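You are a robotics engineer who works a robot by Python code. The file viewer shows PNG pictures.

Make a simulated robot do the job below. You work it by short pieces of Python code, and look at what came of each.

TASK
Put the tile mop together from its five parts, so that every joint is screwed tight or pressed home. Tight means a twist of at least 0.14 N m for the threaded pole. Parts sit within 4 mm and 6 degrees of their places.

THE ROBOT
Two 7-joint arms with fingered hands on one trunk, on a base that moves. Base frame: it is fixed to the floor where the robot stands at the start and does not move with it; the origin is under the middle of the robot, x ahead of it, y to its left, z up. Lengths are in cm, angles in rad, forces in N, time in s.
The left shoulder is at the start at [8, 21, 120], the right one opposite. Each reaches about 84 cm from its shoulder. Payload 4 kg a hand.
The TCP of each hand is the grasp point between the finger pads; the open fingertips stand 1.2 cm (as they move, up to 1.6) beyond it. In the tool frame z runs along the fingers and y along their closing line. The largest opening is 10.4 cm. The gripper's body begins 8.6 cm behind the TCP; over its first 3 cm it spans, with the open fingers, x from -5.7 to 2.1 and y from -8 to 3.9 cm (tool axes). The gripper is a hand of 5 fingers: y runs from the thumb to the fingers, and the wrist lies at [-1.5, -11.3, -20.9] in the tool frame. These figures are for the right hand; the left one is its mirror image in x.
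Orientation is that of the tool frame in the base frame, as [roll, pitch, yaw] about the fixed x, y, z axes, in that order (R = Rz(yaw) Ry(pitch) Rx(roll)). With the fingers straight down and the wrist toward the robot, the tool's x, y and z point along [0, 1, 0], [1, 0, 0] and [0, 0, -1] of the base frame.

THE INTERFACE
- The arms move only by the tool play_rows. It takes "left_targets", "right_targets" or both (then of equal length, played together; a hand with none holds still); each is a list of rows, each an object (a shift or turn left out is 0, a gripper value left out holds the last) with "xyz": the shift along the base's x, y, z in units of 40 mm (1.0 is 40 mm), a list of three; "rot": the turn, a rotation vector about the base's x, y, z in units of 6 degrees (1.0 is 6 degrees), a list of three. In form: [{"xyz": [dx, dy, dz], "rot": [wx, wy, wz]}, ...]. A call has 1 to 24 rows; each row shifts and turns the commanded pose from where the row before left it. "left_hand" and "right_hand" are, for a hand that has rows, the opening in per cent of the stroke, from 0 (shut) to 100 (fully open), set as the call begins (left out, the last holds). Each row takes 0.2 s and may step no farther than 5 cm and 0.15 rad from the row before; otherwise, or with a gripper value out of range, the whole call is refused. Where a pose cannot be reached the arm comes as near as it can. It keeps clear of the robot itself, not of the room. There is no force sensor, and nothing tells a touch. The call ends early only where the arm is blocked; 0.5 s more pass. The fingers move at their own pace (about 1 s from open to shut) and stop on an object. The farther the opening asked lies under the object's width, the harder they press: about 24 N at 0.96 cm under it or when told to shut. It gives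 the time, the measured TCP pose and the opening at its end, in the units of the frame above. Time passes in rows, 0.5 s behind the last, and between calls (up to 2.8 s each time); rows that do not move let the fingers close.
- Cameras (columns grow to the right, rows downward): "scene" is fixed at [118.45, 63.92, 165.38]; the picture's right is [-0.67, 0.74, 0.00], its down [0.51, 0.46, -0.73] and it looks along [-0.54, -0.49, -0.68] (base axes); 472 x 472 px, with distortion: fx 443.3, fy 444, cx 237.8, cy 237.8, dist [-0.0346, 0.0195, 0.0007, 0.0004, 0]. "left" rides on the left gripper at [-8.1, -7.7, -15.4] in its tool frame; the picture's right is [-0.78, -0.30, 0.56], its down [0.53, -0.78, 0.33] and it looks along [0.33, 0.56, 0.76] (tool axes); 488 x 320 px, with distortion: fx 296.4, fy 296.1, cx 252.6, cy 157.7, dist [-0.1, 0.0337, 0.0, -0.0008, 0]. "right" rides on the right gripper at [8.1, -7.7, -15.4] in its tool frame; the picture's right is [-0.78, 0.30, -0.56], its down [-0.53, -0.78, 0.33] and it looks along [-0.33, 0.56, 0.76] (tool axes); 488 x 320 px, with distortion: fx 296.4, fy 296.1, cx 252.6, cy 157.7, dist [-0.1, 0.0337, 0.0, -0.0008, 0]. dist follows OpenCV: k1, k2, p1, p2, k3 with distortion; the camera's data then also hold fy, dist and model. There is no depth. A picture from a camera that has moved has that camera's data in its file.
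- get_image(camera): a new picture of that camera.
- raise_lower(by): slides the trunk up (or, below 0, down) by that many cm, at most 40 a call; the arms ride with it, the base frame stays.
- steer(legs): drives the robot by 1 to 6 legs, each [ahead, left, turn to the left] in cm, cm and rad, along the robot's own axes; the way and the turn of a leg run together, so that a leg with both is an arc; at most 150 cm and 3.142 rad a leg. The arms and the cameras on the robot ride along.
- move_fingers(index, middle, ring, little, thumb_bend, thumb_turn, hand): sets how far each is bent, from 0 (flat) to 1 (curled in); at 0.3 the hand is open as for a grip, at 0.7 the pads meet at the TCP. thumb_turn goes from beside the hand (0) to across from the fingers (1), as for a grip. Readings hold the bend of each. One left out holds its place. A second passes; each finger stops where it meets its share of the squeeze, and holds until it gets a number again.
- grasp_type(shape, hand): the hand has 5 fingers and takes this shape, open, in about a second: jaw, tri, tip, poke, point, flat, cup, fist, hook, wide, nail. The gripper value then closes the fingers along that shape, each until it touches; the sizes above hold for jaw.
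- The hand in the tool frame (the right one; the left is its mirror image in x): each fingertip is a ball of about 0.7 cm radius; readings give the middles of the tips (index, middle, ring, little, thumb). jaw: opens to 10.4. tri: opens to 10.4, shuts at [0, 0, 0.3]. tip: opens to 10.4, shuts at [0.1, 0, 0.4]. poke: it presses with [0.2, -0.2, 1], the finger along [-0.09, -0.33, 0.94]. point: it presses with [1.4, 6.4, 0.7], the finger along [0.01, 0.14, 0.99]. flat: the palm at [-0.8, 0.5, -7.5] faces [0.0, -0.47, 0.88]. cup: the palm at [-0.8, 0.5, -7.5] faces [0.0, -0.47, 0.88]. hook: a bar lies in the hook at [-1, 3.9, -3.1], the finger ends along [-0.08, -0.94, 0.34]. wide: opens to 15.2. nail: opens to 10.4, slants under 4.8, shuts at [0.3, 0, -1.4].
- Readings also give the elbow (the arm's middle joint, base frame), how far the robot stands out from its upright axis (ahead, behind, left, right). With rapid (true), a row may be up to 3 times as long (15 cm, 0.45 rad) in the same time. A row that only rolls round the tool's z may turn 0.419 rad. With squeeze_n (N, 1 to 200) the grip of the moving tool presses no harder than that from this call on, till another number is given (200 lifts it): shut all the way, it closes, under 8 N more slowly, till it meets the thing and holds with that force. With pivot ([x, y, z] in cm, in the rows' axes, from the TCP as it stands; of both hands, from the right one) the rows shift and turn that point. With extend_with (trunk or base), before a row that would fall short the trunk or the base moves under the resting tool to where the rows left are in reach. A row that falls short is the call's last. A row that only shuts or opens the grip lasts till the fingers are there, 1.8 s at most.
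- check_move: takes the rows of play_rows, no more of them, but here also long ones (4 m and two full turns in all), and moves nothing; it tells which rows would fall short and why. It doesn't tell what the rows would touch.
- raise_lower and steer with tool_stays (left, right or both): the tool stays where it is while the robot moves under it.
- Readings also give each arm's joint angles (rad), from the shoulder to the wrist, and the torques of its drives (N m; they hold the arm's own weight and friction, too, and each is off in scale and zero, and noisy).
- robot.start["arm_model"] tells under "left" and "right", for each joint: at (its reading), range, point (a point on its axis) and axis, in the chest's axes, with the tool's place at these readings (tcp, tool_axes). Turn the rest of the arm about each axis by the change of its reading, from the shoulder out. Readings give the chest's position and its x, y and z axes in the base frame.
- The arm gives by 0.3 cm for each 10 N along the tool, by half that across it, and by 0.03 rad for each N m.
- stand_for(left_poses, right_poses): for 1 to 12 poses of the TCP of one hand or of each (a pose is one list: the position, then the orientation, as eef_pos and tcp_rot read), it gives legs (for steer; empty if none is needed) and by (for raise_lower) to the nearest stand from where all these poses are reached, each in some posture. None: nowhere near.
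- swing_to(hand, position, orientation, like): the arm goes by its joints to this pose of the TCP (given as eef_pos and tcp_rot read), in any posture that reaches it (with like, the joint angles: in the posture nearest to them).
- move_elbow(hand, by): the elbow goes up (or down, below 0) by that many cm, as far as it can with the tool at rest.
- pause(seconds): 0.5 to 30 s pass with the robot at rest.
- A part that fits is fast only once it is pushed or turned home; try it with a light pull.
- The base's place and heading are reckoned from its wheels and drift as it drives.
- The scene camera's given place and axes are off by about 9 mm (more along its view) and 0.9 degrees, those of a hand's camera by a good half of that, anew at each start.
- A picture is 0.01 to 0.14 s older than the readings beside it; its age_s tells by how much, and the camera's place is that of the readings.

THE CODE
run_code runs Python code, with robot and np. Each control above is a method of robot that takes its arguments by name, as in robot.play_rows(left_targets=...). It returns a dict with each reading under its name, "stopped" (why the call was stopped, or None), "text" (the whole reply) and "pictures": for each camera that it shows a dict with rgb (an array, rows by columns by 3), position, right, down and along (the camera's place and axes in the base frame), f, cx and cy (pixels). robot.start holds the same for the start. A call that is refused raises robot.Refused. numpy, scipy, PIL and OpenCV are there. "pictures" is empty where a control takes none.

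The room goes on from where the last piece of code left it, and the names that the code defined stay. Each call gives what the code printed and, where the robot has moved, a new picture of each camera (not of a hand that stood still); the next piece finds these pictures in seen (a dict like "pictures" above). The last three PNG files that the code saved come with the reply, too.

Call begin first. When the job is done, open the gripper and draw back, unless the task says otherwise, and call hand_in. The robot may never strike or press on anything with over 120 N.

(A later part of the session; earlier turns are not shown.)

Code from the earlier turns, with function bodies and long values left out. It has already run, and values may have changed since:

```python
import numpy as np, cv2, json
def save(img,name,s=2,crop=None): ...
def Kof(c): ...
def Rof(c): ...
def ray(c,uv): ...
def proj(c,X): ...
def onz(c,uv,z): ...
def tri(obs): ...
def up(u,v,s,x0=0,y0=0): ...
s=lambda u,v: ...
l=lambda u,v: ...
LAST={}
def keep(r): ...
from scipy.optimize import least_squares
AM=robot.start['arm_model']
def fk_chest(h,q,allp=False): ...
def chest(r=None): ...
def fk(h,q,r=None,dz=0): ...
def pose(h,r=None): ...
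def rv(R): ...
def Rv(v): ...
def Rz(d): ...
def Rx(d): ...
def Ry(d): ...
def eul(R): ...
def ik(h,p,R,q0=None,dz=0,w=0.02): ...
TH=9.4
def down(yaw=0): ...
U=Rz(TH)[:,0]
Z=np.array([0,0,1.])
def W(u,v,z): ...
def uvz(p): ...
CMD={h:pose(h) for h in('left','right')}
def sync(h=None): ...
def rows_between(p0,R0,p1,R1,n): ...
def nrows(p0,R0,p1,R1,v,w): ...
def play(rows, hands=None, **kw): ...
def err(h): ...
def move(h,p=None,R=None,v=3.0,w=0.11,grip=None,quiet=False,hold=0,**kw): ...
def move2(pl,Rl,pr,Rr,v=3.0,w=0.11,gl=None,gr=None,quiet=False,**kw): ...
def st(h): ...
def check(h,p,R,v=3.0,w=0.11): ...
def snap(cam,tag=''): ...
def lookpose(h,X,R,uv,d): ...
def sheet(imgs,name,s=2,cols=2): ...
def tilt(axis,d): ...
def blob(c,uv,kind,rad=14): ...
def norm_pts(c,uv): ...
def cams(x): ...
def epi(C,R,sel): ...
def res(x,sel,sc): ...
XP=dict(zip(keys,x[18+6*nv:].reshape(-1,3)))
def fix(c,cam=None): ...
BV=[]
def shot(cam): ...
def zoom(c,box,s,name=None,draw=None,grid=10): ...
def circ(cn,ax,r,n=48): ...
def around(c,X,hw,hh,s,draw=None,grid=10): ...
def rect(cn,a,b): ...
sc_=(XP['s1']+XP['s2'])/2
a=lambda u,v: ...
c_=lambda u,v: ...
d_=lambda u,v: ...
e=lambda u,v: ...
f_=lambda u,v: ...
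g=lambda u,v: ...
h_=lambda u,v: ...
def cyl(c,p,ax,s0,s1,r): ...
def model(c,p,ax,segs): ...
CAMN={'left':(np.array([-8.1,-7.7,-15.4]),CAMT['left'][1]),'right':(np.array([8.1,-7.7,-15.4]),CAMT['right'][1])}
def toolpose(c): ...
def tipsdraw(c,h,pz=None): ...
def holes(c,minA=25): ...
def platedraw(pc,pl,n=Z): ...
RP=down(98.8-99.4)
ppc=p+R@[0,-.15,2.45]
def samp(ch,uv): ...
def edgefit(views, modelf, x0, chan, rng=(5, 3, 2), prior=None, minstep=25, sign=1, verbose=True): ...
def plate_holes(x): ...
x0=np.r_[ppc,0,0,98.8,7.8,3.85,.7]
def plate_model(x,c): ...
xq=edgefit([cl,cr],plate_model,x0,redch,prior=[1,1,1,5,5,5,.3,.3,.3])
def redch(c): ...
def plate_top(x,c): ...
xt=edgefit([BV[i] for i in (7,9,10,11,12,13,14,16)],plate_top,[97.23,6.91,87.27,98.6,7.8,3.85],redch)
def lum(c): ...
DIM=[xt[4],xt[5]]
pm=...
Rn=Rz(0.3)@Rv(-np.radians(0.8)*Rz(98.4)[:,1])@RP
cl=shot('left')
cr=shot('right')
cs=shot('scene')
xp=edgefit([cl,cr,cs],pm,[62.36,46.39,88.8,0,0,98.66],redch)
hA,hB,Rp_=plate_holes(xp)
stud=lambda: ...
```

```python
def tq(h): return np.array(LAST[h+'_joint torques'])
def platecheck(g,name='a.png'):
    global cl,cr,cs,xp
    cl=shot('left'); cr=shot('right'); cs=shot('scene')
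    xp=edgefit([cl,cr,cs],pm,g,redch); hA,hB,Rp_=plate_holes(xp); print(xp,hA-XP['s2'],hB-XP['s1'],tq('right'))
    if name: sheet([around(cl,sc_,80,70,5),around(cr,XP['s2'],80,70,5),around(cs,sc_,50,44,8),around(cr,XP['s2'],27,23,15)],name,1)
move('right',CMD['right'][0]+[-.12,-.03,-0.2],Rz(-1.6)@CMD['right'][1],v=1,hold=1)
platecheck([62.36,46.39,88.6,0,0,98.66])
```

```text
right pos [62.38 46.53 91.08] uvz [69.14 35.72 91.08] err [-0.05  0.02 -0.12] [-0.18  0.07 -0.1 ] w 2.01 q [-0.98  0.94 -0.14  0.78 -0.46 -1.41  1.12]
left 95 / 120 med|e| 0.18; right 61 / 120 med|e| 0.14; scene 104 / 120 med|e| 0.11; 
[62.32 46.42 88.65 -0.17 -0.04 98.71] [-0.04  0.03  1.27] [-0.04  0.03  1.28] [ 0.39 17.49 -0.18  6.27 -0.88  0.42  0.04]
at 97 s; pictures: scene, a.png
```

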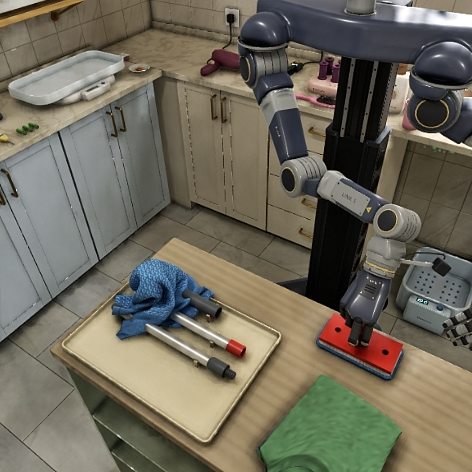

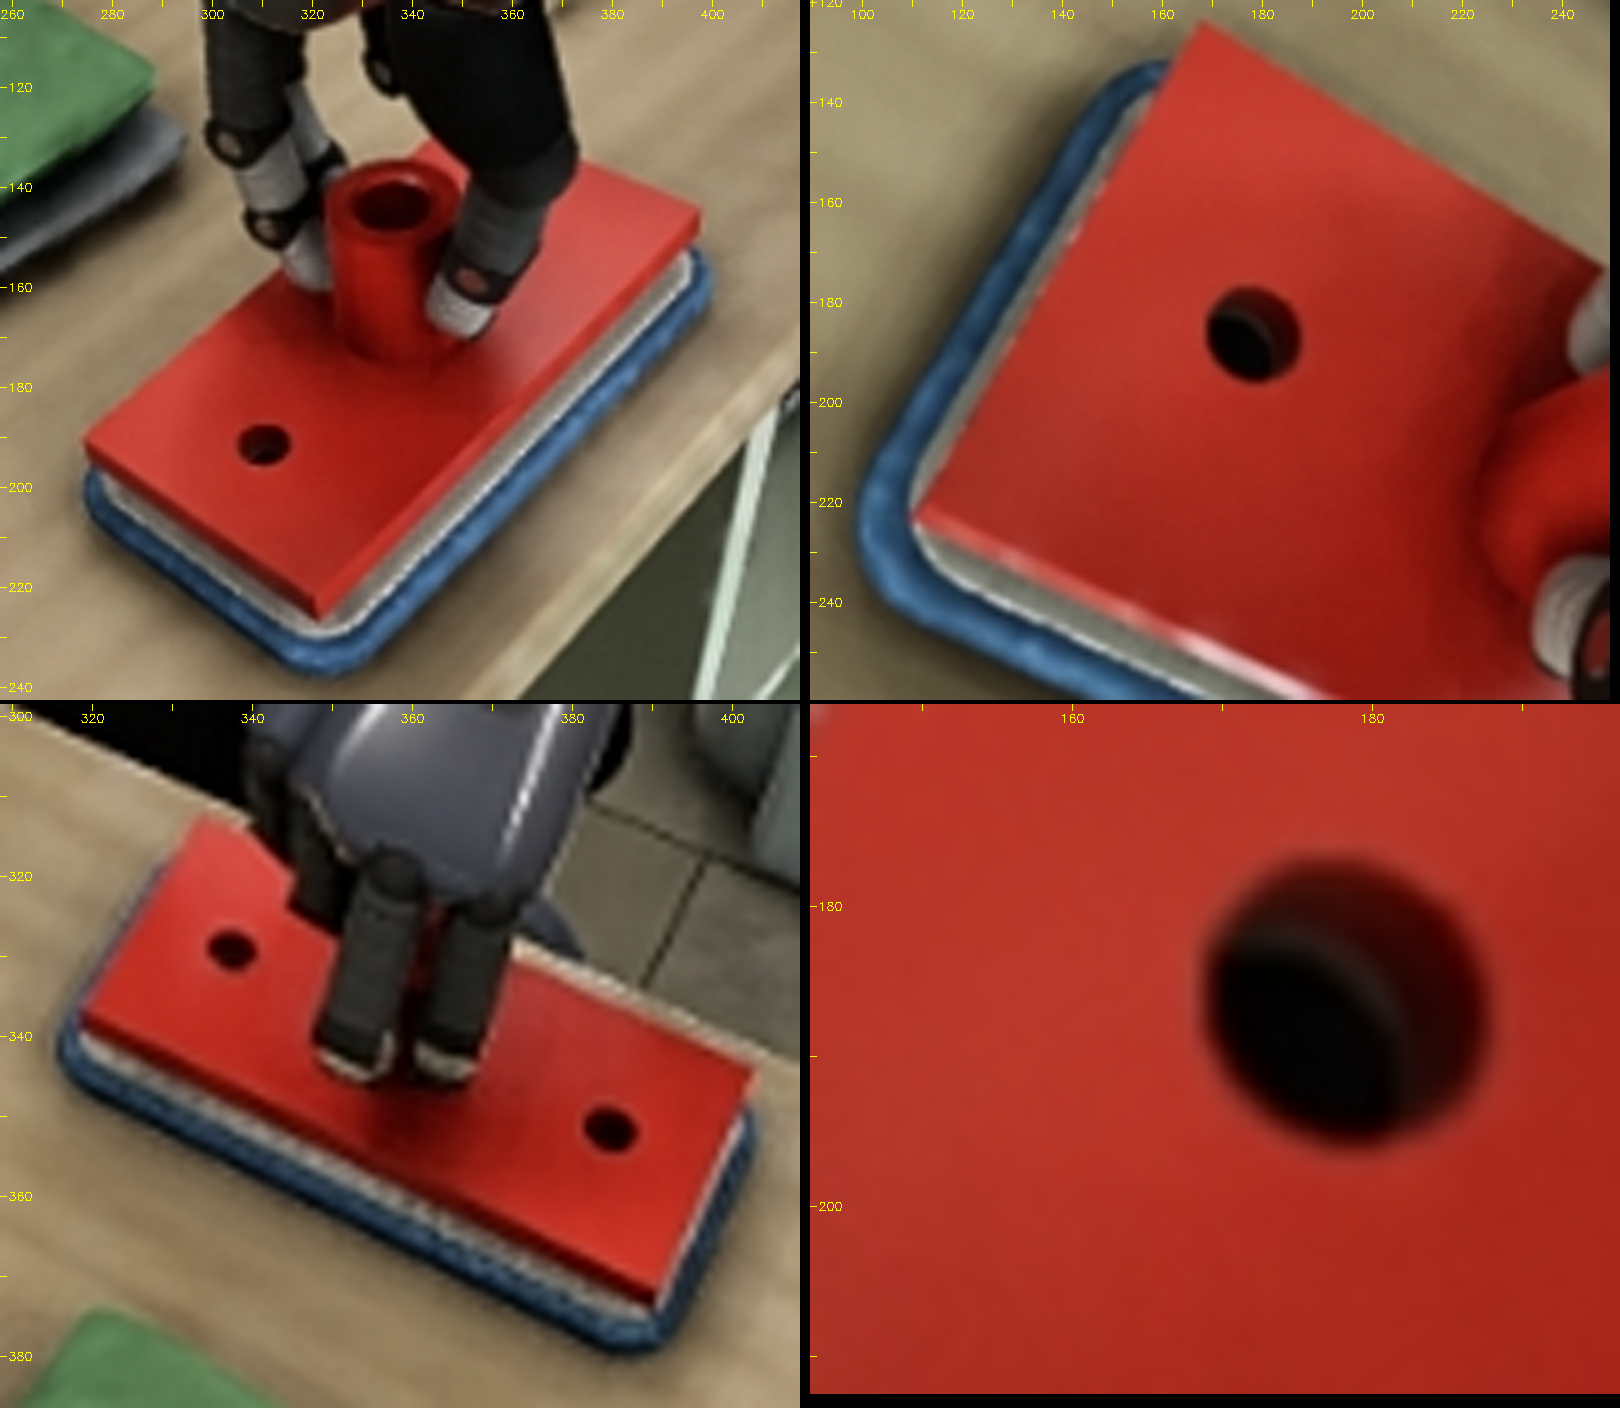

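```python
def jac(h,q=None,pt=None):
    q=np.array(LAST[h+'_joint angles'] if q is None else q,float); T,Rt,_=fk(h,q); J=np.zeros((6,7))
    for i in range(7):
        d=np.zeros(7);d[i]=1e-4; T2,R2,_=fk(h,q+d); w=rv(R2@Rt.T)/1e-4; v=(T2-T)/1e-4
        if pt is not None: v=v+np.cross(w,np.array(pt)-T)
        J[:3,i]=v/100; J[3:,i]=w
    return J
SIGT=np.array([.6,.6,.4,.4,.1,.1,.06])
def wrench(h,dt,pt=None,forceonly=True):
    J=jac(h,pt=pt); A_=(J[:3].T if forceonly else J.T)/SIGT[:,None]
    return np.linalg.lstsq(A_,dt/SIGT,rcond=None)[0]   # force the hand exerts
t0=tq('right')
for dz in (-.4,-.4,-.4):
    move('right',CMD['right'][0]+[0,0,dz],v=.2,hold=1)
    platecheck(xp+[0,0,dz/2,0,0,0]); print('F',wrench('right',tq('right')-t0),toolpose(cr)[0]-CMD['right'][0])
```

```text
right pos [62.39 46.71 90.65] uvz [69.18 35.89 90.65] err [-0.04  0.2  -0.15] [ 0.01 -0.03 -0.04] w 2.01 q [-0.98  0.94 -0.14  0.77 -0.46 -1.4   1.13]
left 96 / 120 med|e| 0.34; right 86 / 120 med|e| 0.2; scene 104 / 120 med|e| 0.46; 
[62.34 46.36 88.22 -0.22  0.12 98.76] [-0.03 -0.03  0.83] [-0.02 -0.03  0.87] [ 0.33 17.48 -0.38  6.33 -0.81  0.4   0.02]
F [-0.41 -0.07  0.15] [-0.07  0.08 -0.26]
right pos [62.28 46.64 90.29] uvz [69.06 35.84 90.29] err [-0.15  0.13 -0.11] [ 0.02 -0.14 -0.04] w 2.01 q [-0.98  0.94 -0.14  0.77 -0.46 -1.4   1.13]
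left 95 / 120 med|e| 0.23; right 84 / 120 med|e| 0.13; scene 105 / 120 med|e| 0.44; 
[62.31 46.32 87.93 -0.4  -0.41 97.98] [ 0.01 -0.07  0.59] [-0.11 -0.08  0.53] [-0.21 16.54 -0.48  5.17 -0.45  0.45  0.03]
F [-0.54  1.   -2.61] [-0.12  0.01 -0.14]
right pos [62.29 46.66 90.24] uvz [69.07 35.86 90.24] err [-0.14  0.15  0.24] [ 0.14 -0.18  0.01] w 2.03 q [-0.98  0.94 -0.14  0.77 -0.46 -1.39  1.13]
left 96 / 120 med|e| 0.49; right 84 / 120 med|e| 0.18; scene 105 / 120 med|e| 0.47; 
[62.4  46.35 87.92 -0.52 -0.33 97.89] [ 0.1  -0.04  0.57] [-0.03 -0.06  0.52] [ 0.47 13.44 -0.1   3.94 -0.13  0.09 -0.06]
F [-0.24  0.44 -6.87] [-0.02  0.02  0.17]
at 99 s; pictures: scene, right, a.png
```

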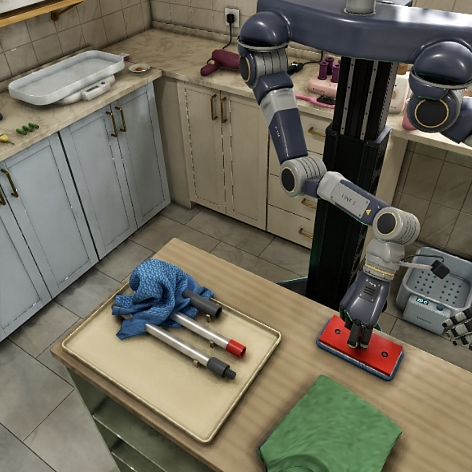

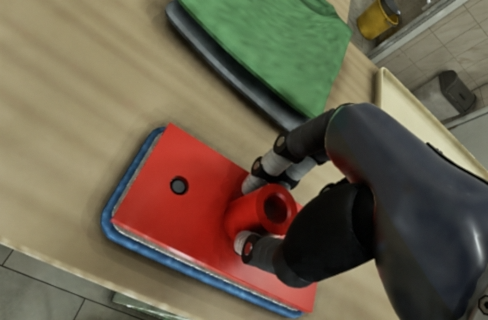

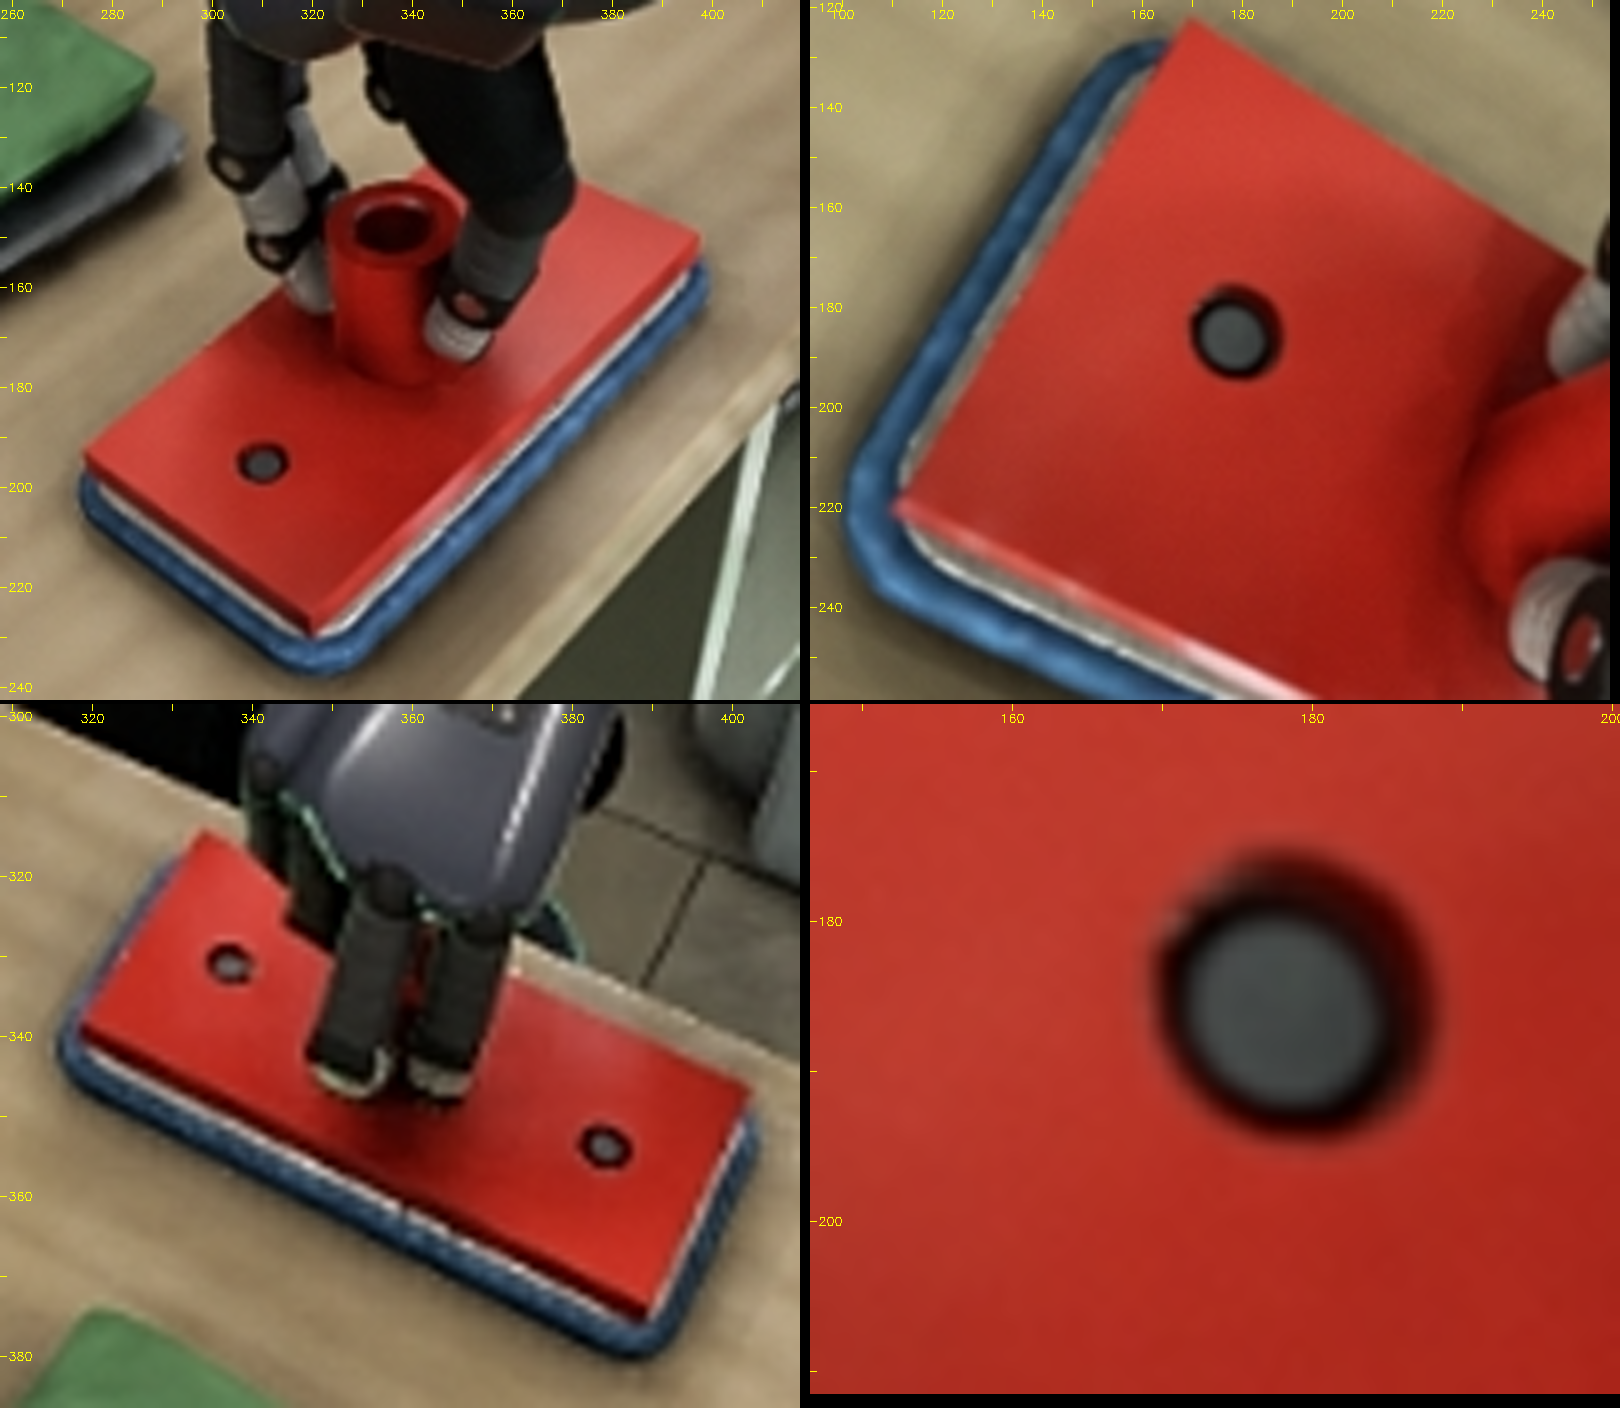

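```python
for dz in (-.3,-.3,-.3,-.3,-.3):
    move('right',CMD['right'][0]+[0,0,dz],v=.2,hold=1,quiet=True)
    platecheck(xp); Fz=wrench('right',tq('right')-t0); print('F',Fz,toolpose(cr)[0]-CMD['right'][0],LAST['right_grip_width'])
    if Fz[2]<-35 or LAST['stopped']: break
```

```text
left 94 / 120 med|e| 0.51; right 85 / 120 med|e| 0.14; scene 103 / 120 med|e| 0.22; 
[62.27 46.46 88.02 -0.75 -0.03 97.84] [-0.02  0.08  0.64] [-0.17  0.06  0.66] [ 0.4  11.65  0.19  2.28  0.29  0.13 -0.08]
F [  0.37   1.76 -11.39] [-0.17  0.17  0.56] 2.05
left 95 / 120 med|e| 0.45; right 86 / 120 med|e| 0.14; scene 103 / 120 med|e| 0.25; 
[62.26 46.46 88.02 -0.76 -0.12 97.86] [-0.03  0.08  0.65] [-0.17  0.06  0.65] [-0.38  9.68  0.18  0.8   0.76  0.36  0.02]
F [  1.02   4.09 -16.08] [-0.16  0.2   0.81] 2.09
left 92 / 120 med|e| 0.57; right 85 / 120 med|e| 0.17; scene 104 / 120 med|e| 0.48; 
[62.28 46.34 87.93 -0.11 -0.4  97.87] [-0.01 -0.04  0.59] [-0.15 -0.06  0.54] [ 0.07  8.24  0.48 -0.29  0.84  0.38  0.01]
F [  2.4    4.83 -19.3 ] [-0.1   0.08  0.94] 2.12
left 95 / 120 med|e| 0.39; right 85 / 120 med|e| 0.13; scene 102 / 120 med|e| 0.19; 
[62.3  46.43 87.98 -0.52 -0.23 97.94] [-0.    0.05  0.62] [-0.13  0.03  0.6 ] [-0.13  6.08  0.32 -0.99  1.16  0.06 -0.05]
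F [  1.62   4.22 -21.59] [-0.08  0.18  1.27] 2.13
left 93 / 120 med|e| 0.24; right 86 / 120 med|e| 0.16; scene 102 / 120 med|e| 0.47; 
[62.26 46.36 87.94 -0.81 -0.09 97.8 ] [-0.02 -0.02  0.56] [-0.18 -0.04  0.57] [-0.36  3.71  0.46 -2.24  1.54  0.13 -0.05]
F [  2.31   5.6  -25.97] [-0.08  0.13  1.47] 2.19
at 103 s; pictures: scene, a.png
```

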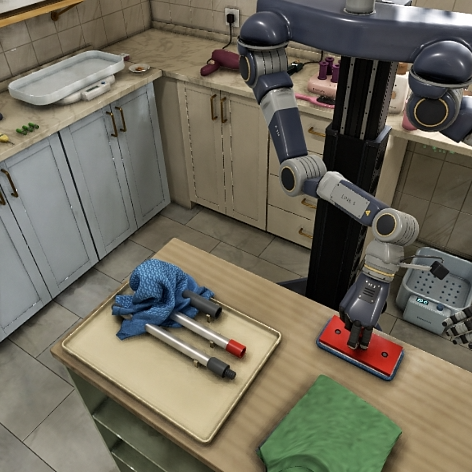

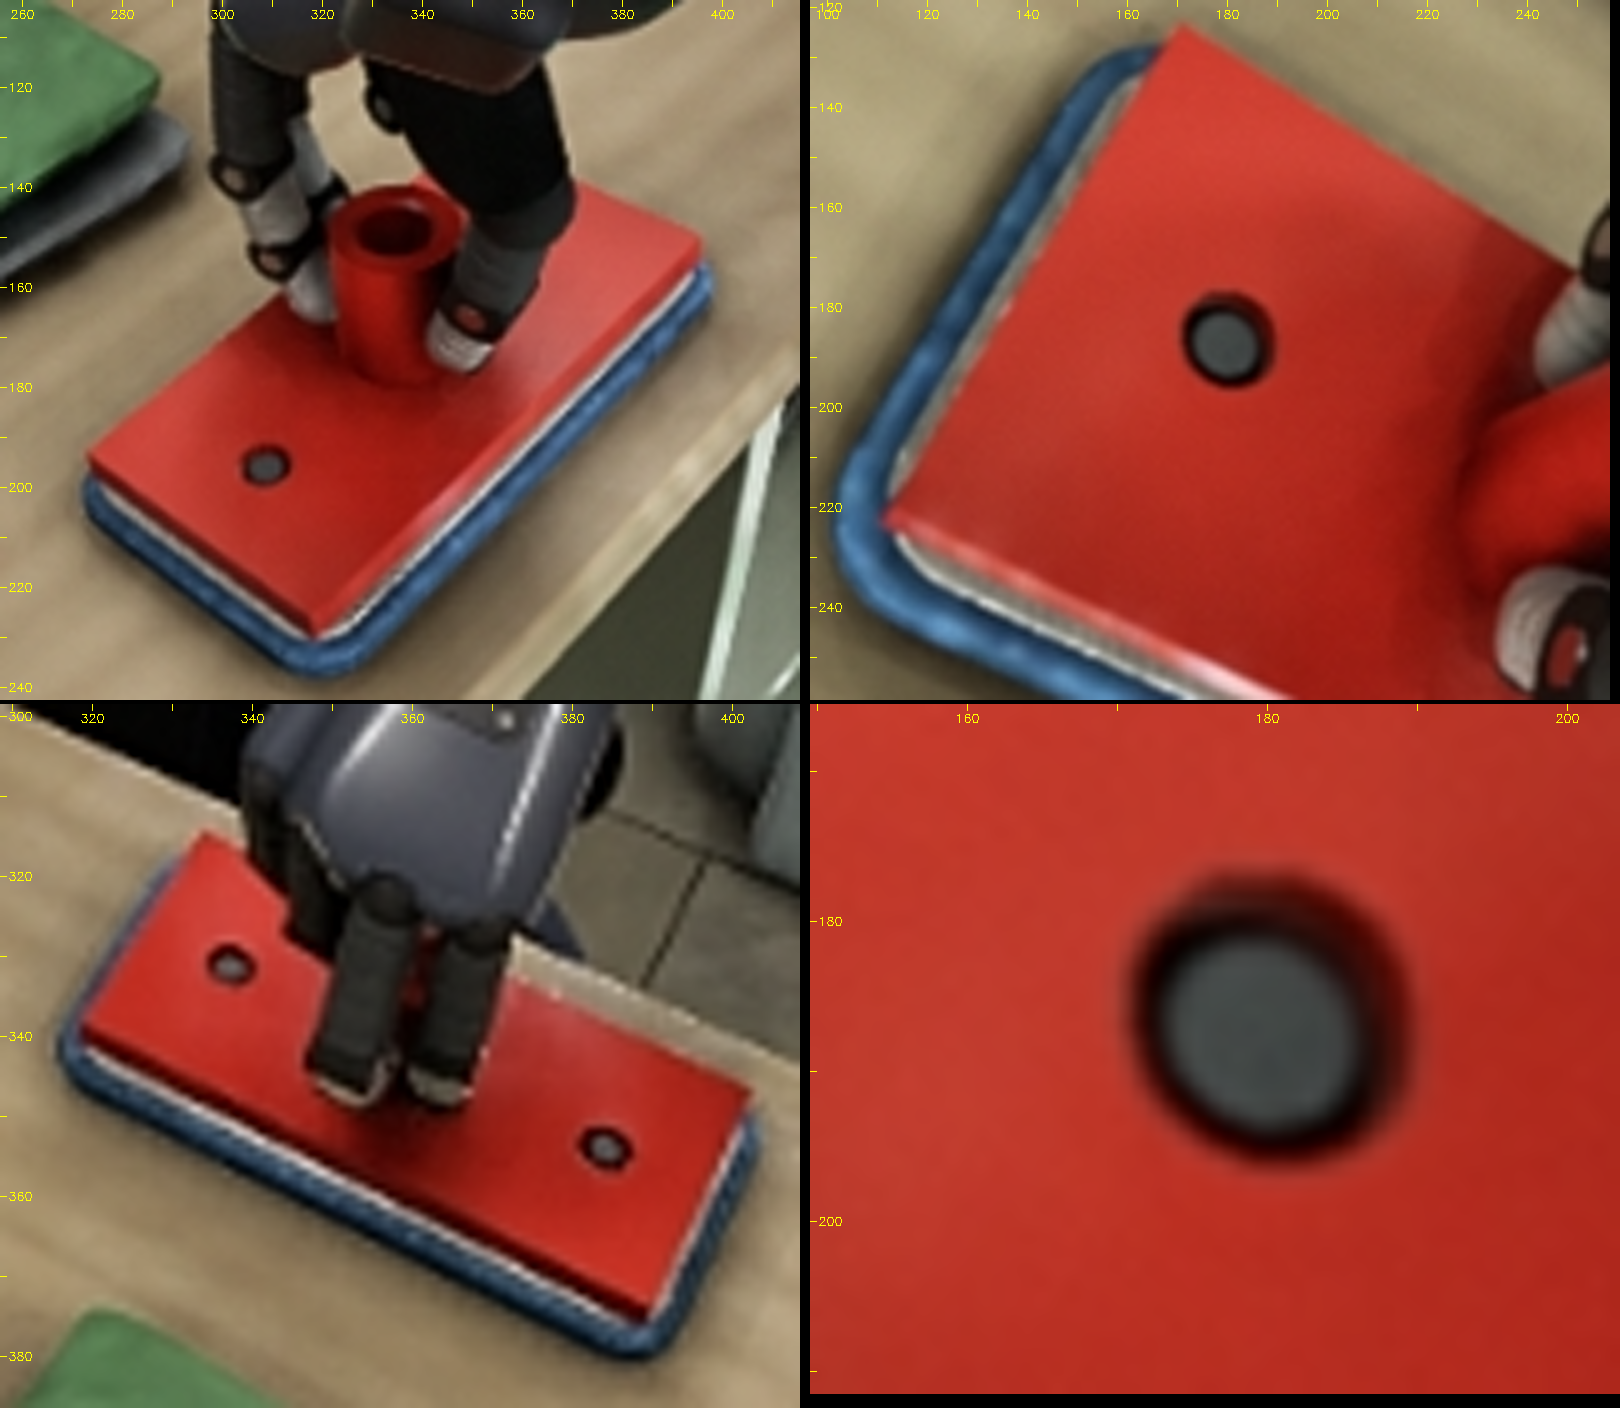

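```python
def rr_model(x,c):
    cn=x[:3]; R=Rz(x[3]); a,b,n=R.T; L,Wd=x[4:6]; P_=[];Q=[]
    for e1,e2,h1,h2,N in((a,b,L,Wd,16),(-a,b,L,Wd,16),(b,a,Wd,L,36),(-b,a,Wd,L,36)):
        s_=np.linspace(-1,1,N)*(h2-1.4); X=cn+e1*h1+np.outer(s_,e2); P_.append(X);Q.append(X+.05*e1)
    return np.vstack(P_),np.vstack(Q)
xw=edgefit([BV[i] for i in (0,2,3,4,5,6,17,18)],rr_model,[62.36,46.39,87,98.66,7.9,3.9],lambda c:c['rgb'][...,0].astype(float)); print(xw)
move('right',CMD['right'][0]+[0,0,1.7],v=.4,hold=1)
platecheck(xp,None)
move('right',CMD['right'][0]+[0,0,1.5],v=.3,hold=1)
platecheck(xp+[0,0,1.3,0,0,0]); print('F',wrench('right',tq('right')-t0))
```

```text
left 100 / 104 med|e| 0.06; left 104 / 104 med|e| 0.09; left 104 / 104 med|e| 0.07; left 104 / 104 med|e| 0.09; left 104 / 104 med|e| 0.1; left 104 / 104 med|e| 0.11; right 104 / 104 med|e| 0.1; right 104 / 104 med|e| 0.08; 
[62.34 46.4  87.03 98.62  8.    4.02]
right pos [62.28 46.64 90.21] uvz [69.06 35.84 90.21] err [-0.15  0.13  0.01] [-0.09 -0.21 -0.16] w 2.1 q [-0.98  0.94 -0.14  0.76 -0.46 -1.39  1.13]
left 95 / 120 med|e| 0.44; right 86 / 120 med|e| 0.15; scene 107 / 120 med|e| 0.37; 
[62.36 46.41 87.96 -0.71 -0.33 98.02] [0.05 0.03 0.61] [-0.06  0.01  0.57] [-0.63 15.32 -0.24  5.14 -0.09 -0.05 -0.11]
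right pos [62.35 46.51 91.48] uvz [69.11 35.7  91.48] err [-0.08 -0.   -0.22] [-0.01  0.1   0.08] w 2.08 q [-0.98  0.94 -0.14  0.79 -0.46 -1.43  1.11]
left 95 / 120 med|e| 1.32; right 88 / 120 med|e| 0.14; scene 103 / 120 med|e| 0.36; 
[62.25 46.3  89.26  0.97  0.03 97.74] [-0.03 -0.08  1.88] [-0.2  -0.11  1.9 ] [ 0.63 18.67 -0.38  6.21 -0.84  0.47 -0.01]
F [-0.38  0.02  0.84]
at 105 s; pictures: scene, right, a.png
```

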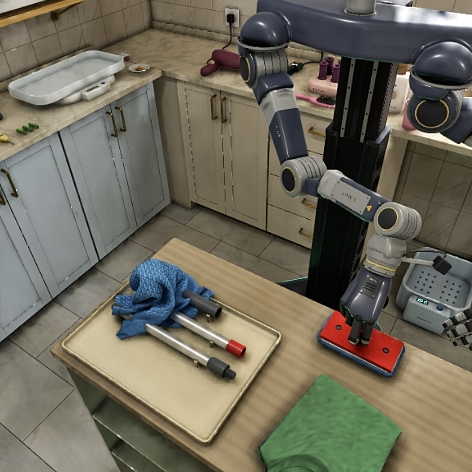

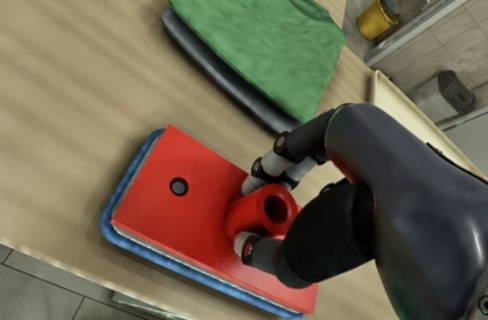

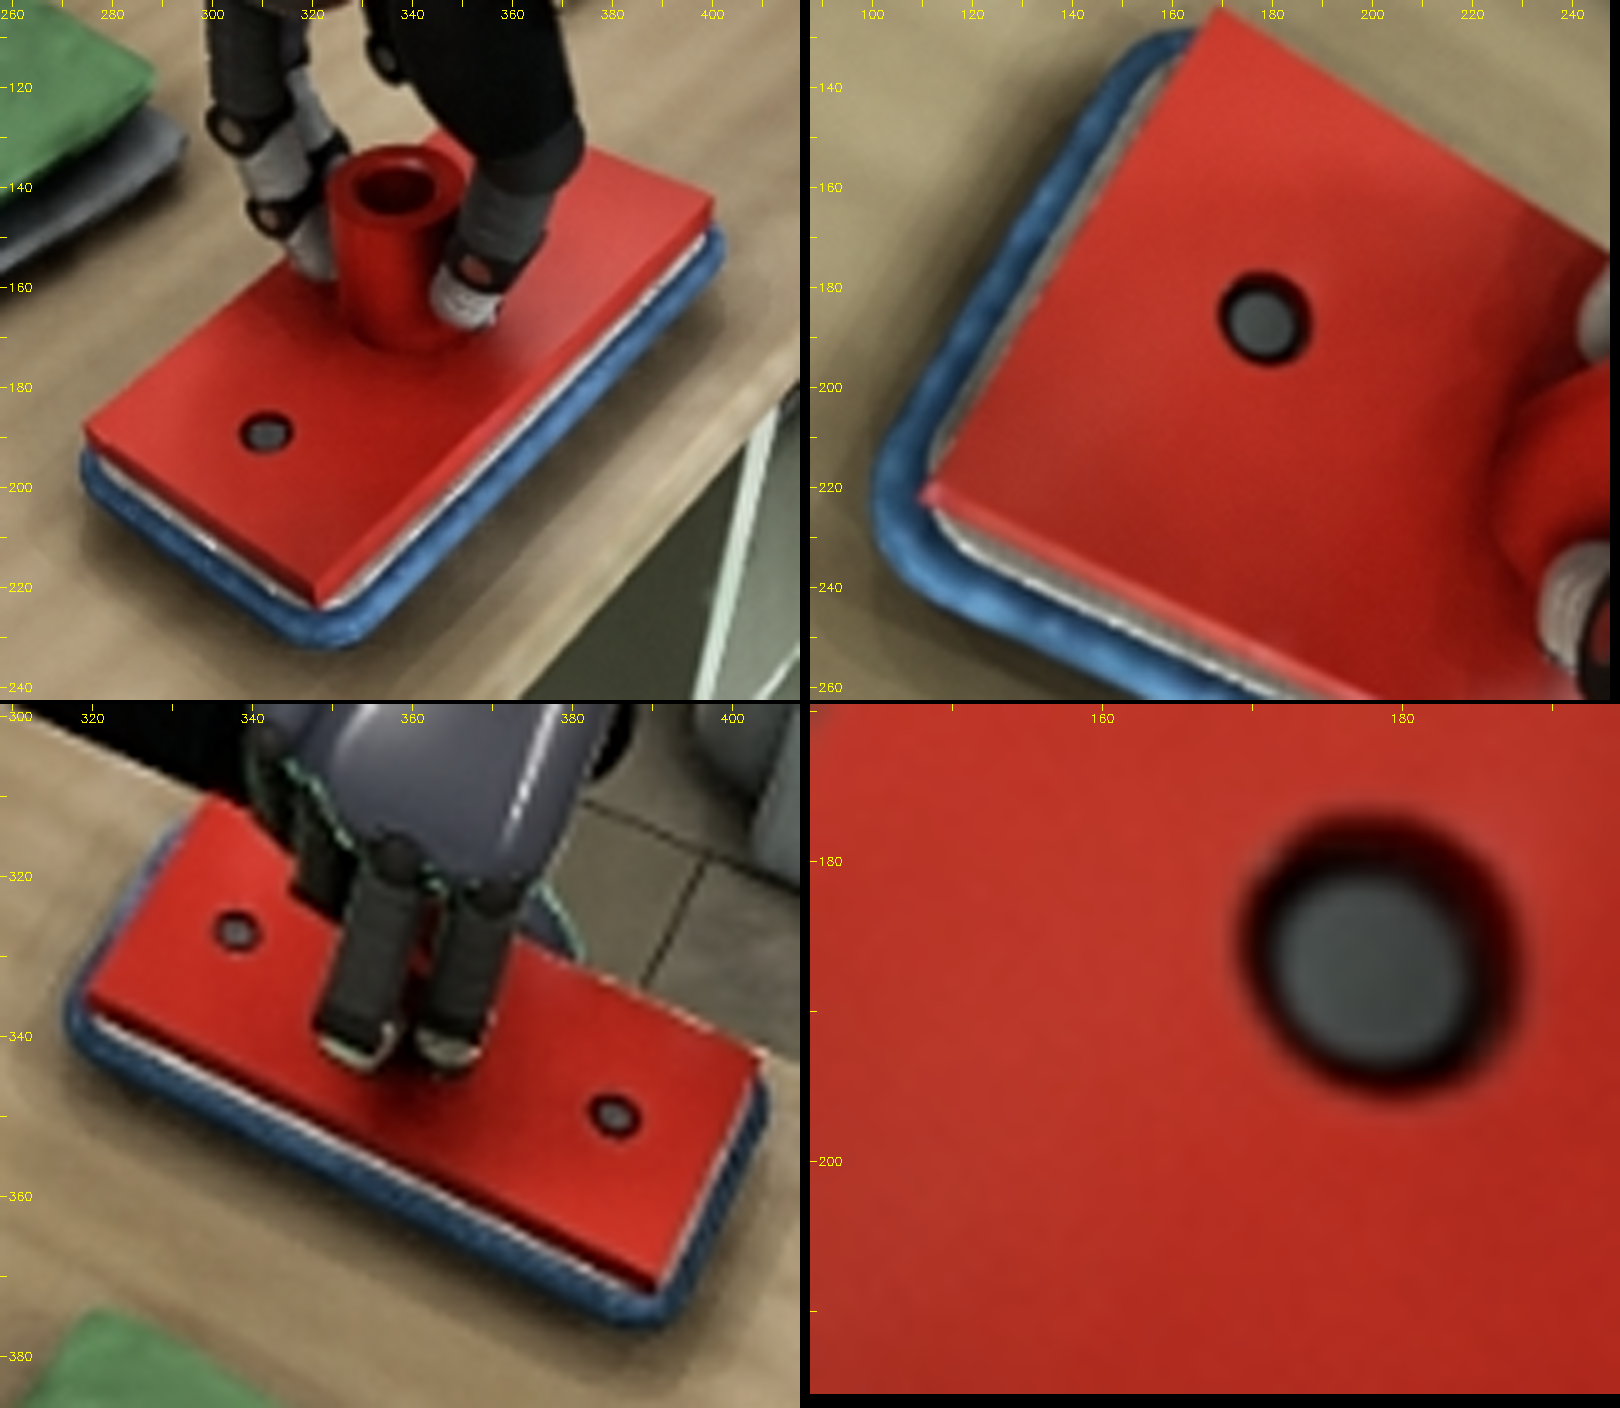

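```python
SIDE=np.array([[0,0,-1.],[0,1,0],[1,0,0]]).T   # left hand: x down, y left, z ahead
def side(yaw): return Rz(TH+yaw)@SIDE
rng_=np.random.default_rng(0)
def ikm(h,p,R,dz=0,n=8,q0=None):
    rg=np.array(AM[h]['range']); sols=[]
    for k in range(n):
        q=q0 if (k==0 and q0 is not None) else rg[:,0]+(rg[:,1]-rg[:,0])*rng_.uniform(.15,.85,7)
        q,e_=ik(h,p,R,q,dz,w=0.002)
        if e_<0.1: sols.append((np.min(np.minimum(q-rg[:,0],rg[:,1]-q)),q))
    return sorted(sols,key=lambda a:-a[0])
def ikc(h,p,R,q0,dz=0):
    rg=np.array(AM[h]['range']); mid=rg.mean(1); hw=(rg[:,1]-rg[:,0])/2
    q0=np.clip(q0,rg[:,0]+.02,rg[:,1]-.02)
    def f(q):
        T,Rt,_=fk(h,q,dz=dz); return np.r_[T-p,30*rv(Rt@R.T),.05*(q-q0),.1*((q-mid)/hw)**3]
    o=least_squares(f,q0,bounds=(rg[:,0]+.01,rg[:,1]-.01)); return o.x,np.linalg.norm(o.fun[:6])
for v in (35.6,22):
  for dz in (0,10):
    print('v',v,'dz',dz); X=W(69.1,v,105); q=np.array([1.,.5,-.5,2.,0,0,0])
    for yw in (-140,-120,-100,-80,-60,-40,-20,0,20):
        q,e_=ikc('left',X,side(yw),q,dz); pts=fk('left',q,dz=dz)[2]; print(yw,q,round(e_,2),'elb',uvz(pts[3]),'wr',uvz(pts[5]))
```

```text
v 35.6 dz 0
-140 [ 0.82  0.85 -0.68  0.91 -1.09  2.   -2.99] 6.64 elb [ 44.31  47.9  103.82] wr [ 73.11  55.89 107.17]
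-120 [ 0.71  0.67 -0.16  1.01 -1.44  2.   -2.99] 2.4 elb [ 43.32  42.79 100.12] wr [ 68.32  58.74 105.14]
-100 [ 0.8   0.47 -0.14  1.26 -1.48  1.77 -2.99] 0.0 elb [38.52 39.95 97.14] wr [ 61.57  58.18 103.5 ]
-80 [ 0.9   0.21 -0.15  1.59 -1.56  1.49 -2.92] 0.0 elb [32.97 34.8  95.07] wr [ 54.3   54.24 103.49]
-60 [ 0.82 -0.07 -0.07  1.86 -1.67  1.16 -2.9 ] 0.0 elb [27.68 28.41 95.06] wr [ 48.82  48.06 103.49]
-40 [ 0.56 -0.33 -0.02  2.05 -1.79  0.61 -2.89] 0.0 elb [20.64 25.14 97.15] wr [ 45.78  40.37 103.5 ]
-20 [ 0.78 -0.53 -0.46  2.11 -2.33  0.11 -2.6 ] 0.0 elb [18.17 20.24 99.81] wr [ 45.55  32.11 103.5 ]
0 [ 1.18 -0.77 -0.9   2.02 -2.45 -0.27 -2.83] 0.0 elb [ 20.82  11.78 104.21] wr [ 48.17  24.26 103.49]
20 [ 1.38 -0.83 -1.2   1.81 -2.44 -0.77 -2.99] 0.0 elb [ 24.46   9.47 105.15] wr [ 53.31  17.79 103.49]
v 35.6 dz 10
-140 [ 0.81  0.69 -0.58  0.94 -1.31  2.   -2.99] 12.23 elb [ 42.11  45.01 110.66] wr [ 70.51  54.82 111.78]
-120 [ 0.72  0.54 -0.14  1.04 -1.57  1.98 -2.99] 8.83 elb [ 40.73  40.56 108.08] wr [ 65.54  57.4  110.34]
-100 [ 0.88  0.37 -0.23  1.24 -1.57  1.73 -2.99] 6.45 elb [ 36.04  38.57 106.17] wr [ 59.74  56.82 109.22]
-80 [ 1.3   0.18 -0.63  1.47 -1.57  1.42 -2.99] 4.92 elb [ 30.45  35.16 105.02] wr [ 53.94  53.62 108.38]
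-60 [-0.33 -0.18  0.91  1.7  -1.57  0.98 -2.99] 4.28 elb [ 23.91  31.93 105.53] wr [ 49.25  47.91 108.11]
-40 [-0.16 -0.39  0.45  1.86 -1.57  0.31 -2.99] 3.91 elb [ 17.49  32.63 107.8 ] wr [ 46.62  40.09 107.9 ]
-20 [-0.26 -0.45  0.17  1.78 -2.03 -0.45 -2.56] 0.0 elb [ 16.08  34.88 108.74] wr [ 45.55  32.11 103.5 ]
0 [-0.07 -0.32 -0.21  1.7  -1.77 -0.94 -2.92] 0.0 elb [ 19.47  32.55 106.93] wr [ 48.17  24.26 103.49]
20 [ 0.94 -0.24 -1.22  1.51 -1.84 -1.29 -2.99] 0.0 elb [ 24.51  26.1  105.87] wr [ 53.31  17.79 103.49]
v 22 dz 0
-140 [ 0.34  0.69 -0.13  0.98 -1.46  2.   -2.99] 2.72 elb [ 47.08  37.44 100.46] wr [ 76.02  44.01 105.34]
-120 [ 0.31  0.49  0.06  1.23 -1.57  1.82 -2.99] 0.16 elb [42.31 34.99 97.4 ] wr [ 69.67  45.78 103.63]
-100 [ 0.45  0.23 -0.06  1.56 -1.58  1.49 -2.93] 0.0 elb [34.87 33.54 95.16] wr [ 61.57  44.58 103.49]
-80 [ 0.43 -0.05 -0.05  1.84 -1.68  1.14 -2.9 ] 0.0 elb [27.5  30.03 94.96] wr [ 54.3   40.64 103.49]
-60 [ 0.18 -0.3  -0.01  2.03 -1.81  0.59 -2.86] 0.0 elb [19.94 29.43 96.79] wr [ 48.82  34.46 103.5 ]
-40 [ 0.51 -0.51 -0.52  2.09 -2.36  0.14 -2.59] 0.0 elb [16.08 24.39 99.44] wr [ 45.78  26.77 103.5 ]
-20 [ 0.89 -0.77 -0.94  2.   -2.48 -0.24 -2.82] 0.0 elb [ 15.65  15.46 104.14] wr [ 45.55  18.51 103.49]
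0 [ 1.08 -0.83 -1.22  1.78 -2.45 -0.75 -2.99] 0.0 elb [ 18.19  12.33 105.13] wr [ 48.17  10.66 103.49]
20 [ 1.36 -0.9  -1.45  1.49 -2.53 -1.2  -2.99] 0.0 elb [ 23.71   8.59 106.44] wr [ 53.31   4.19 103.49]
v 22 dz 10
-140 [ 0.36  0.56 -0.14  1.02 -1.57  1.96 -2.99] 9.08 elb [ 43.76  36.63 108.34] wr [ 72.9   43.69 110.5 ]
-120 [ 0.51  0.39 -0.23  1.22 -1.57  1.71 -2.99] 6.58 elb [ 38.75  36.42 106.35] wr [ 67.38  45.1  109.32]
-100 [ 0.88  0.19 -0.58  1.45 -1.57  1.4  -2.99] 4.93 elb [ 32.38  35.2  105.07] wr [ 60.91  44.08 108.4 ]
-80 [-0.79 -0.17  1.01  1.68 -1.57  0.96 -2.99] 4.17 elb [ 25.19  34.43 105.42] wr [ 54.56  40.33 108.01]
-60 [-0.55 -0.37  0.47  1.84 -1.57  0.3  -2.99] 3.71 elb [ 19.5   37.03 107.47] wr [ 49.4   33.93 107.7 ]
-40 [-0.61 -0.42  0.18  1.76 -2.02 -0.43 -2.58] 0.0 elb [ 18.79  39.13 108.3 ] wr [ 45.78  26.77 103.5 ]
-20 [-0.46 -0.29 -0.18  1.68 -1.75 -0.95 -2.93] 0.0 elb [ 21.47  36.24 106.61] wr [ 45.55  18.51 103.49]
0 [ 0.82 -0.35 -1.29  1.49 -1.98 -1.17 -2.95] 0.0 elb [ 21.85  24.82 106.82] wr [ 48.17  10.66 103.49]
20 [ 1.41 -0.63 -1.58  1.2  -2.28 -1.4  -2.85] 0.0 elb [ 25.87  14.25 110.57] wr [ 53.31   4.19 103.49]
at 105 s; pictures: none, as the robot has not moved
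```

```python
for v in (35.6,22):
  for dz in (0,8):
    print('v',v,'dz',dz); X=W(69.1,v,105); q=np.array([.8,.7,-.5,1.,1.6,-1.9,0])
    for yw in (-140,-120,-100,-80,-60,-40,-20,0,20):
        q,e_=ikc('left',X,side(yw),q,dz); pts=fk('left',q,dz=dz)[2]; print(yw,q,round(e_,2),'elb',uvz(pts[3]),'wr',uvz(pts[5]))
    for tl in (0,30,45,60):
        R=tilt(U,tl)@down(0); q,e_=ikc('right',W(69.1,v-6.3,88),R,np.array(LAST['right_joint angles']),dz); pts=fk('right',q,dz=dz)[2]
        print('R',tl,q,round(e_,2),'elb',uvz(pts[3]),'wr',uvz(pts[5]),'cam',uvz(W(69.1,v-6.3,88)+R@CAMN['right'][0]))
```

```text
v 35.6 dz 0
-140 [ 0.77  1.2  -1.65  0.49  2.85 -2.   -0.4 ] 0.85 elb [ 49.3   52.37 114.25] wr [ 77.06  57.46 103.87]
-120 [ 1.06  0.94 -1.18  0.87  2.4  -1.71 -0.14] 0.0 elb [ 40.51  53.01 106.49] wr [ 69.73  59.39 103.5 ]
-100 [ 1.28  0.62 -0.95  1.26  2.05 -1.5   0.07] 0.0 elb [33.72 47.49 99.66] wr [ 61.56  58.18 103.5 ]
-80 [ 1.25  0.23 -0.57  1.59  1.66 -1.41  0.21] 0.0 elb [31.28 36.72 95.27] wr [ 54.29  54.23 103.5 ]
-60 [ 1.07 -0.08 -0.31  1.86  1.45 -1.18  0.24] 0.0 elb [28.07 27.97 95.07] wr [ 48.81  48.05 103.5 ]
-40 [ 0.94 -0.36 -0.3   2.05  1.31 -0.74  0.21] 0.0 elb [22.92 21.8  97.38] wr [ 45.78  40.36 103.5 ]
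-20 [ 0.92 -0.56 -0.53  2.11  1.08 -0.18  0.22] 0.0 elb [ 19.14  18.08 100.41] wr [ 45.56  32.09 103.5 ]
0 [ 0.94 -0.59 -0.86  2.02  1.21  0.46 -0.08] 0.0 elb [ 18.92  17.97 100.58] wr [ 48.18  24.25 103.5 ]
20 [ 1.22 -0.5  -1.34  1.81  1.14  1.04 -0.12] 0.0 elb [23.64 18.19 98.72] wr [ 53.32  17.78 103.5 ]
R 0 [-0.91  0.71 -0.09  1.06 -0.47 -1.41  0.98] 0.0 elb [ 41.91   3.53 100.91] wr [ 57.75  27.8  108.91] cam [ 61.4   37.45 103.47]
R 30 [-0.78  0.42 -0.04  1.38 -0.18 -1.01  1.03] 0.0 elb [38.07 -3.46 96.67] wr [ 57.75  17.54 105.36] cam [ 61.4   28.63 105.47]
R 45 [-0.72  0.3  -0.01  1.41  0.04 -0.74  0.99] 0.0 elb [35.78 -6.13 95.62] wr [ 57.75  13.45 101.73] cam [ 61.4   24.13 104.7 ]
R 60 [-0.63  0.21 -0.03  1.36  0.41 -0.45  0.79] 0.0 elb [34.19 -8.12 95.14] wr [57.75 10.44 97.16] cam [ 61.4   19.98 102.8 ]
v 35.6 dz 8
-140 [ 0.7   1.1  -1.75  0.32  2.85 -2.   -0.58] 2.69 elb [ 49.94  50.14 119.56] wr [ 75.43  56.91 105.12]
-120 [ 0.94  0.9  -1.2   0.58  2.38 -1.79 -0.39] 0.0 elb [ 42.66  50.96 113.5 ] wr [ 69.73  59.39 103.5 ]
-100 [ 1.24  0.58 -0.98  1.02  2.06 -1.53 -0.18] 0.0 elb [ 34.09  46.49 107.1 ] wr [ 61.56  58.18 103.5 ]
-80 [ 1.24  0.19 -0.57  1.36  1.68 -1.44 -0.05] 0.0 elb [ 30.88  35.38 103.05] wr [ 54.29  54.23 103.5 ]
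-60 [ 1.07 -0.12 -0.29  1.62  1.56 -1.18 -0.06] 0.0 elb [ 27.49  26.85 103.28] wr [ 48.81  48.05 103.5 ]
-40 [ 0.98 -0.38 -0.29  1.8   1.61 -0.76 -0.2 ] 0.0 elb [ 22.96  20.9  105.7 ] wr [ 45.78  40.36 103.5 ]
-20 [ 1.17 -0.63 -0.54  1.85  1.9  -0.42 -0.7 ] 0.0 elb [ 22.15  14.23 109.61] wr [ 45.56  32.1  103.5 ]
0 [ 1.54 -0.96 -0.72  1.77  2.35 -0.52 -1.47] 0.0 elb [ 28.49   5.93 116.94] wr [ 48.17  24.26 103.5 ]
20 [ 1.74 -1.14 -0.8   1.57  2.77 -0.79 -2.05] 0.0 elb [ 33.97   3.65 121.67] wr [ 53.31  17.79 103.5 ]
R 0 [-0.89  0.67 -0.15  0.86 -0.48 -1.2   1.12] 0.0 elb [ 41.65   2.42 108.17] wr [ 57.75  27.8  108.91] cam [ 61.4   37.45 103.47]
R 30 [-0.77  0.37 -0.05  1.17 -0.22 -0.76  1.1 ] 0.0 elb [ 37.24  -4.41 104.24] wr [ 57.75  17.54 105.36] cam [ 61.4   28.63 105.47]
R 45 [-0.69  0.28 -0.05  1.17  0.05 -0.48  0.99] 0.0 elb [ 35.53  -6.72 103.49] wr [ 57.75  13.45 101.73] cam [ 61.4   24.13 104.7 ]
R 60 [-0.07  0.31 -0.87  1.07  0.36 -0.12  1.11] 0.0 elb [ 38.55 -11.69 103.92] wr [57.75 10.44 97.16] cam [ 61.4   19.98 102.8 ]
v 22 dz 0
-140 [ 0.56  0.83 -0.73  0.82  2.07 -1.85 -0.06] 0.0 elb [ 47.77  43.68 103.47] wr [ 77.83  44.14 103.5 ]
-120 [ 0.83  0.59 -0.78  1.22  1.97 -1.55  0.09] 0.0 elb [40.06 43.69 99.11] wr [ 69.73  45.79 103.5 ]
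-100 [ 0.97  0.28 -0.7   1.56  1.71 -1.36  0.21] 0.0 elb [33.38 37.69 95.58] wr [ 61.56  44.58 103.5 ]
-80 [ 0.92 -0.05 -0.53  1.84  1.44 -1.16  0.24] 0.0 elb [27.79 29.28 94.98] wr [ 54.29  40.63 103.5 ]
-60 [ 0.83 -0.36 -0.49  2.03  1.26 -0.8   0.2 ] 0.0 elb [21.67 23.05 97.35] wr [ 48.81  34.45 103.5 ]
-40 [ 0.71 -0.57 -0.62  2.09  1.1  -0.24  0.16] 0.0 elb [ 16.47  20.77 100.5 ] wr [ 45.78  26.76 103.5 ]
-20 [ 0.71 -0.61 -0.92  2.    1.15  0.4  -0.06] 0.0 elb [ 15.67  20.67 101.02] wr [ 45.56  18.49 103.5 ]
0 [ 0.96 -0.56 -1.36  1.78  1.07  0.97 -0.09] 0.0 elb [19.61 19.18 99.63] wr [ 48.18  10.65 103.5 ]
20 [ 1.36 -0.71 -1.66  1.49  0.86  1.32  0.  ] 0.0 elb [ 24.51  12.67 102.08] wr [ 53.32   4.18 103.5 ]
R 0 [-0.75  0.39  0.02  1.55 -0.43 -1.44  0.69] 0.0 elb [37.51 -4.15 96.36] wr [ 57.75  14.2  108.91] cam [ 61.4   23.85 103.47]
R 30 [-0.61  0.16  0.13  1.7   0.07 -1.06  0.64] 0.0 elb [32.66 -8.92 94.94] wr [ 57.75   3.95 105.36] cam [ 61.4   15.03 105.47]
R 45 [-0.57  0.06  0.21  1.67  0.43 -0.85  0.5 ] 0.0 elb [ 30.33 -10.35  94.82] wr [ 57.76  -0.15 101.73] cam [ 61.4   10.53 104.7 ]
R 60 [-0.55  0.01  0.28  1.57  0.89 -0.71  0.22] 0.0 elb [ 28.85 -11.1   94.87] wr [57.76 -3.16 97.16] cam [ 61.4    6.38 102.8 ]
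v 22 dz 8
-140 [ 0.45  0.82 -0.67  0.51  1.95 -1.9  -0.34] 0.0 elb [ 48.91  41.49 111.27] wr [ 77.83  44.14 103.5 ]
-120 [ 0.75  0.54 -0.73  0.98  1.92 -1.6  -0.16] 0.0 elb [ 40.05  41.97 106.35] wr [ 69.73  45.79 103.5 ]
-100 [ 0.92  0.22 -0.64  1.33  1.71 -1.4  -0.06] 0.0 elb [ 32.73  36.04 103.22] wr [ 61.56  44.58 103.5 ]
-80 [ 0.88 -0.1  -0.46  1.6   1.55 -1.17 -0.06] 0.0 elb [ 26.91  28.22 103.16] wr [ 54.29  40.63 103.5 ]
-60 [ 0.84 -0.38 -0.44  1.78  1.54 -0.82 -0.19] 0.0 elb [ 21.4   22.29 105.68] wr [ 48.81  34.45 103.5 ]
-40 [ 0.95 -0.65 -0.6   1.83  1.79 -0.48 -0.64] 0.0 elb [ 18.34  16.25 109.9 ] wr [ 45.78  26.76 103.5 ]
-20 [ 1.27 -0.99 -0.73  1.75  2.24 -0.55 -1.41] 0.0 elb [ 21.55   7.09 117.56] wr [ 45.56  18.5  103.5 ]
0 [ 1.43 -1.14 -0.81  1.55  2.75 -0.79 -2.05] 0.0 elb [ 25.14   3.99 121.64] wr [ 48.17  10.66 103.5 ]
20 [ 1.7  -1.14 -0.83  1.16  2.85 -1.25 -2.22] 2.96 elb [ 32.83   3.55 121.63] wr [ 53.69   5.02 100.02]
R 0 [-0.72  0.31 -0.03  1.37 -0.44 -1.21  0.81] 0.0 elb [ 36.06  -5.95 103.7 ] wr [ 57.75  14.2  108.91] cam [ 61.4   23.85 103.47]
R 30 [-0.61  0.1   0.13  1.49  0.09 -0.79  0.62] 0.0 elb [ 31.21  -9.94 102.83] wr [ 57.75   3.95 105.36] cam [ 61.4   15.03 105.47]
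R 45 [-0.57  0.04  0.21  1.43  0.57 -0.61  0.31] 0.0 elb [ 29.66 -10.79 102.83] wr [ 57.76  -0.15 101.73] cam [ 61.4   10.53 104.7 ]
R 60 [-0.56  0.02  0.29  1.29  1.2  -0.58 -0.17] 0.0 elb [ 29.25 -10.84 102.85] wr [57.76 -3.16 97.16] cam [ 61.4    6.38 102.8 ]
at 105 s; pictures: none, as the robot has not moved
```

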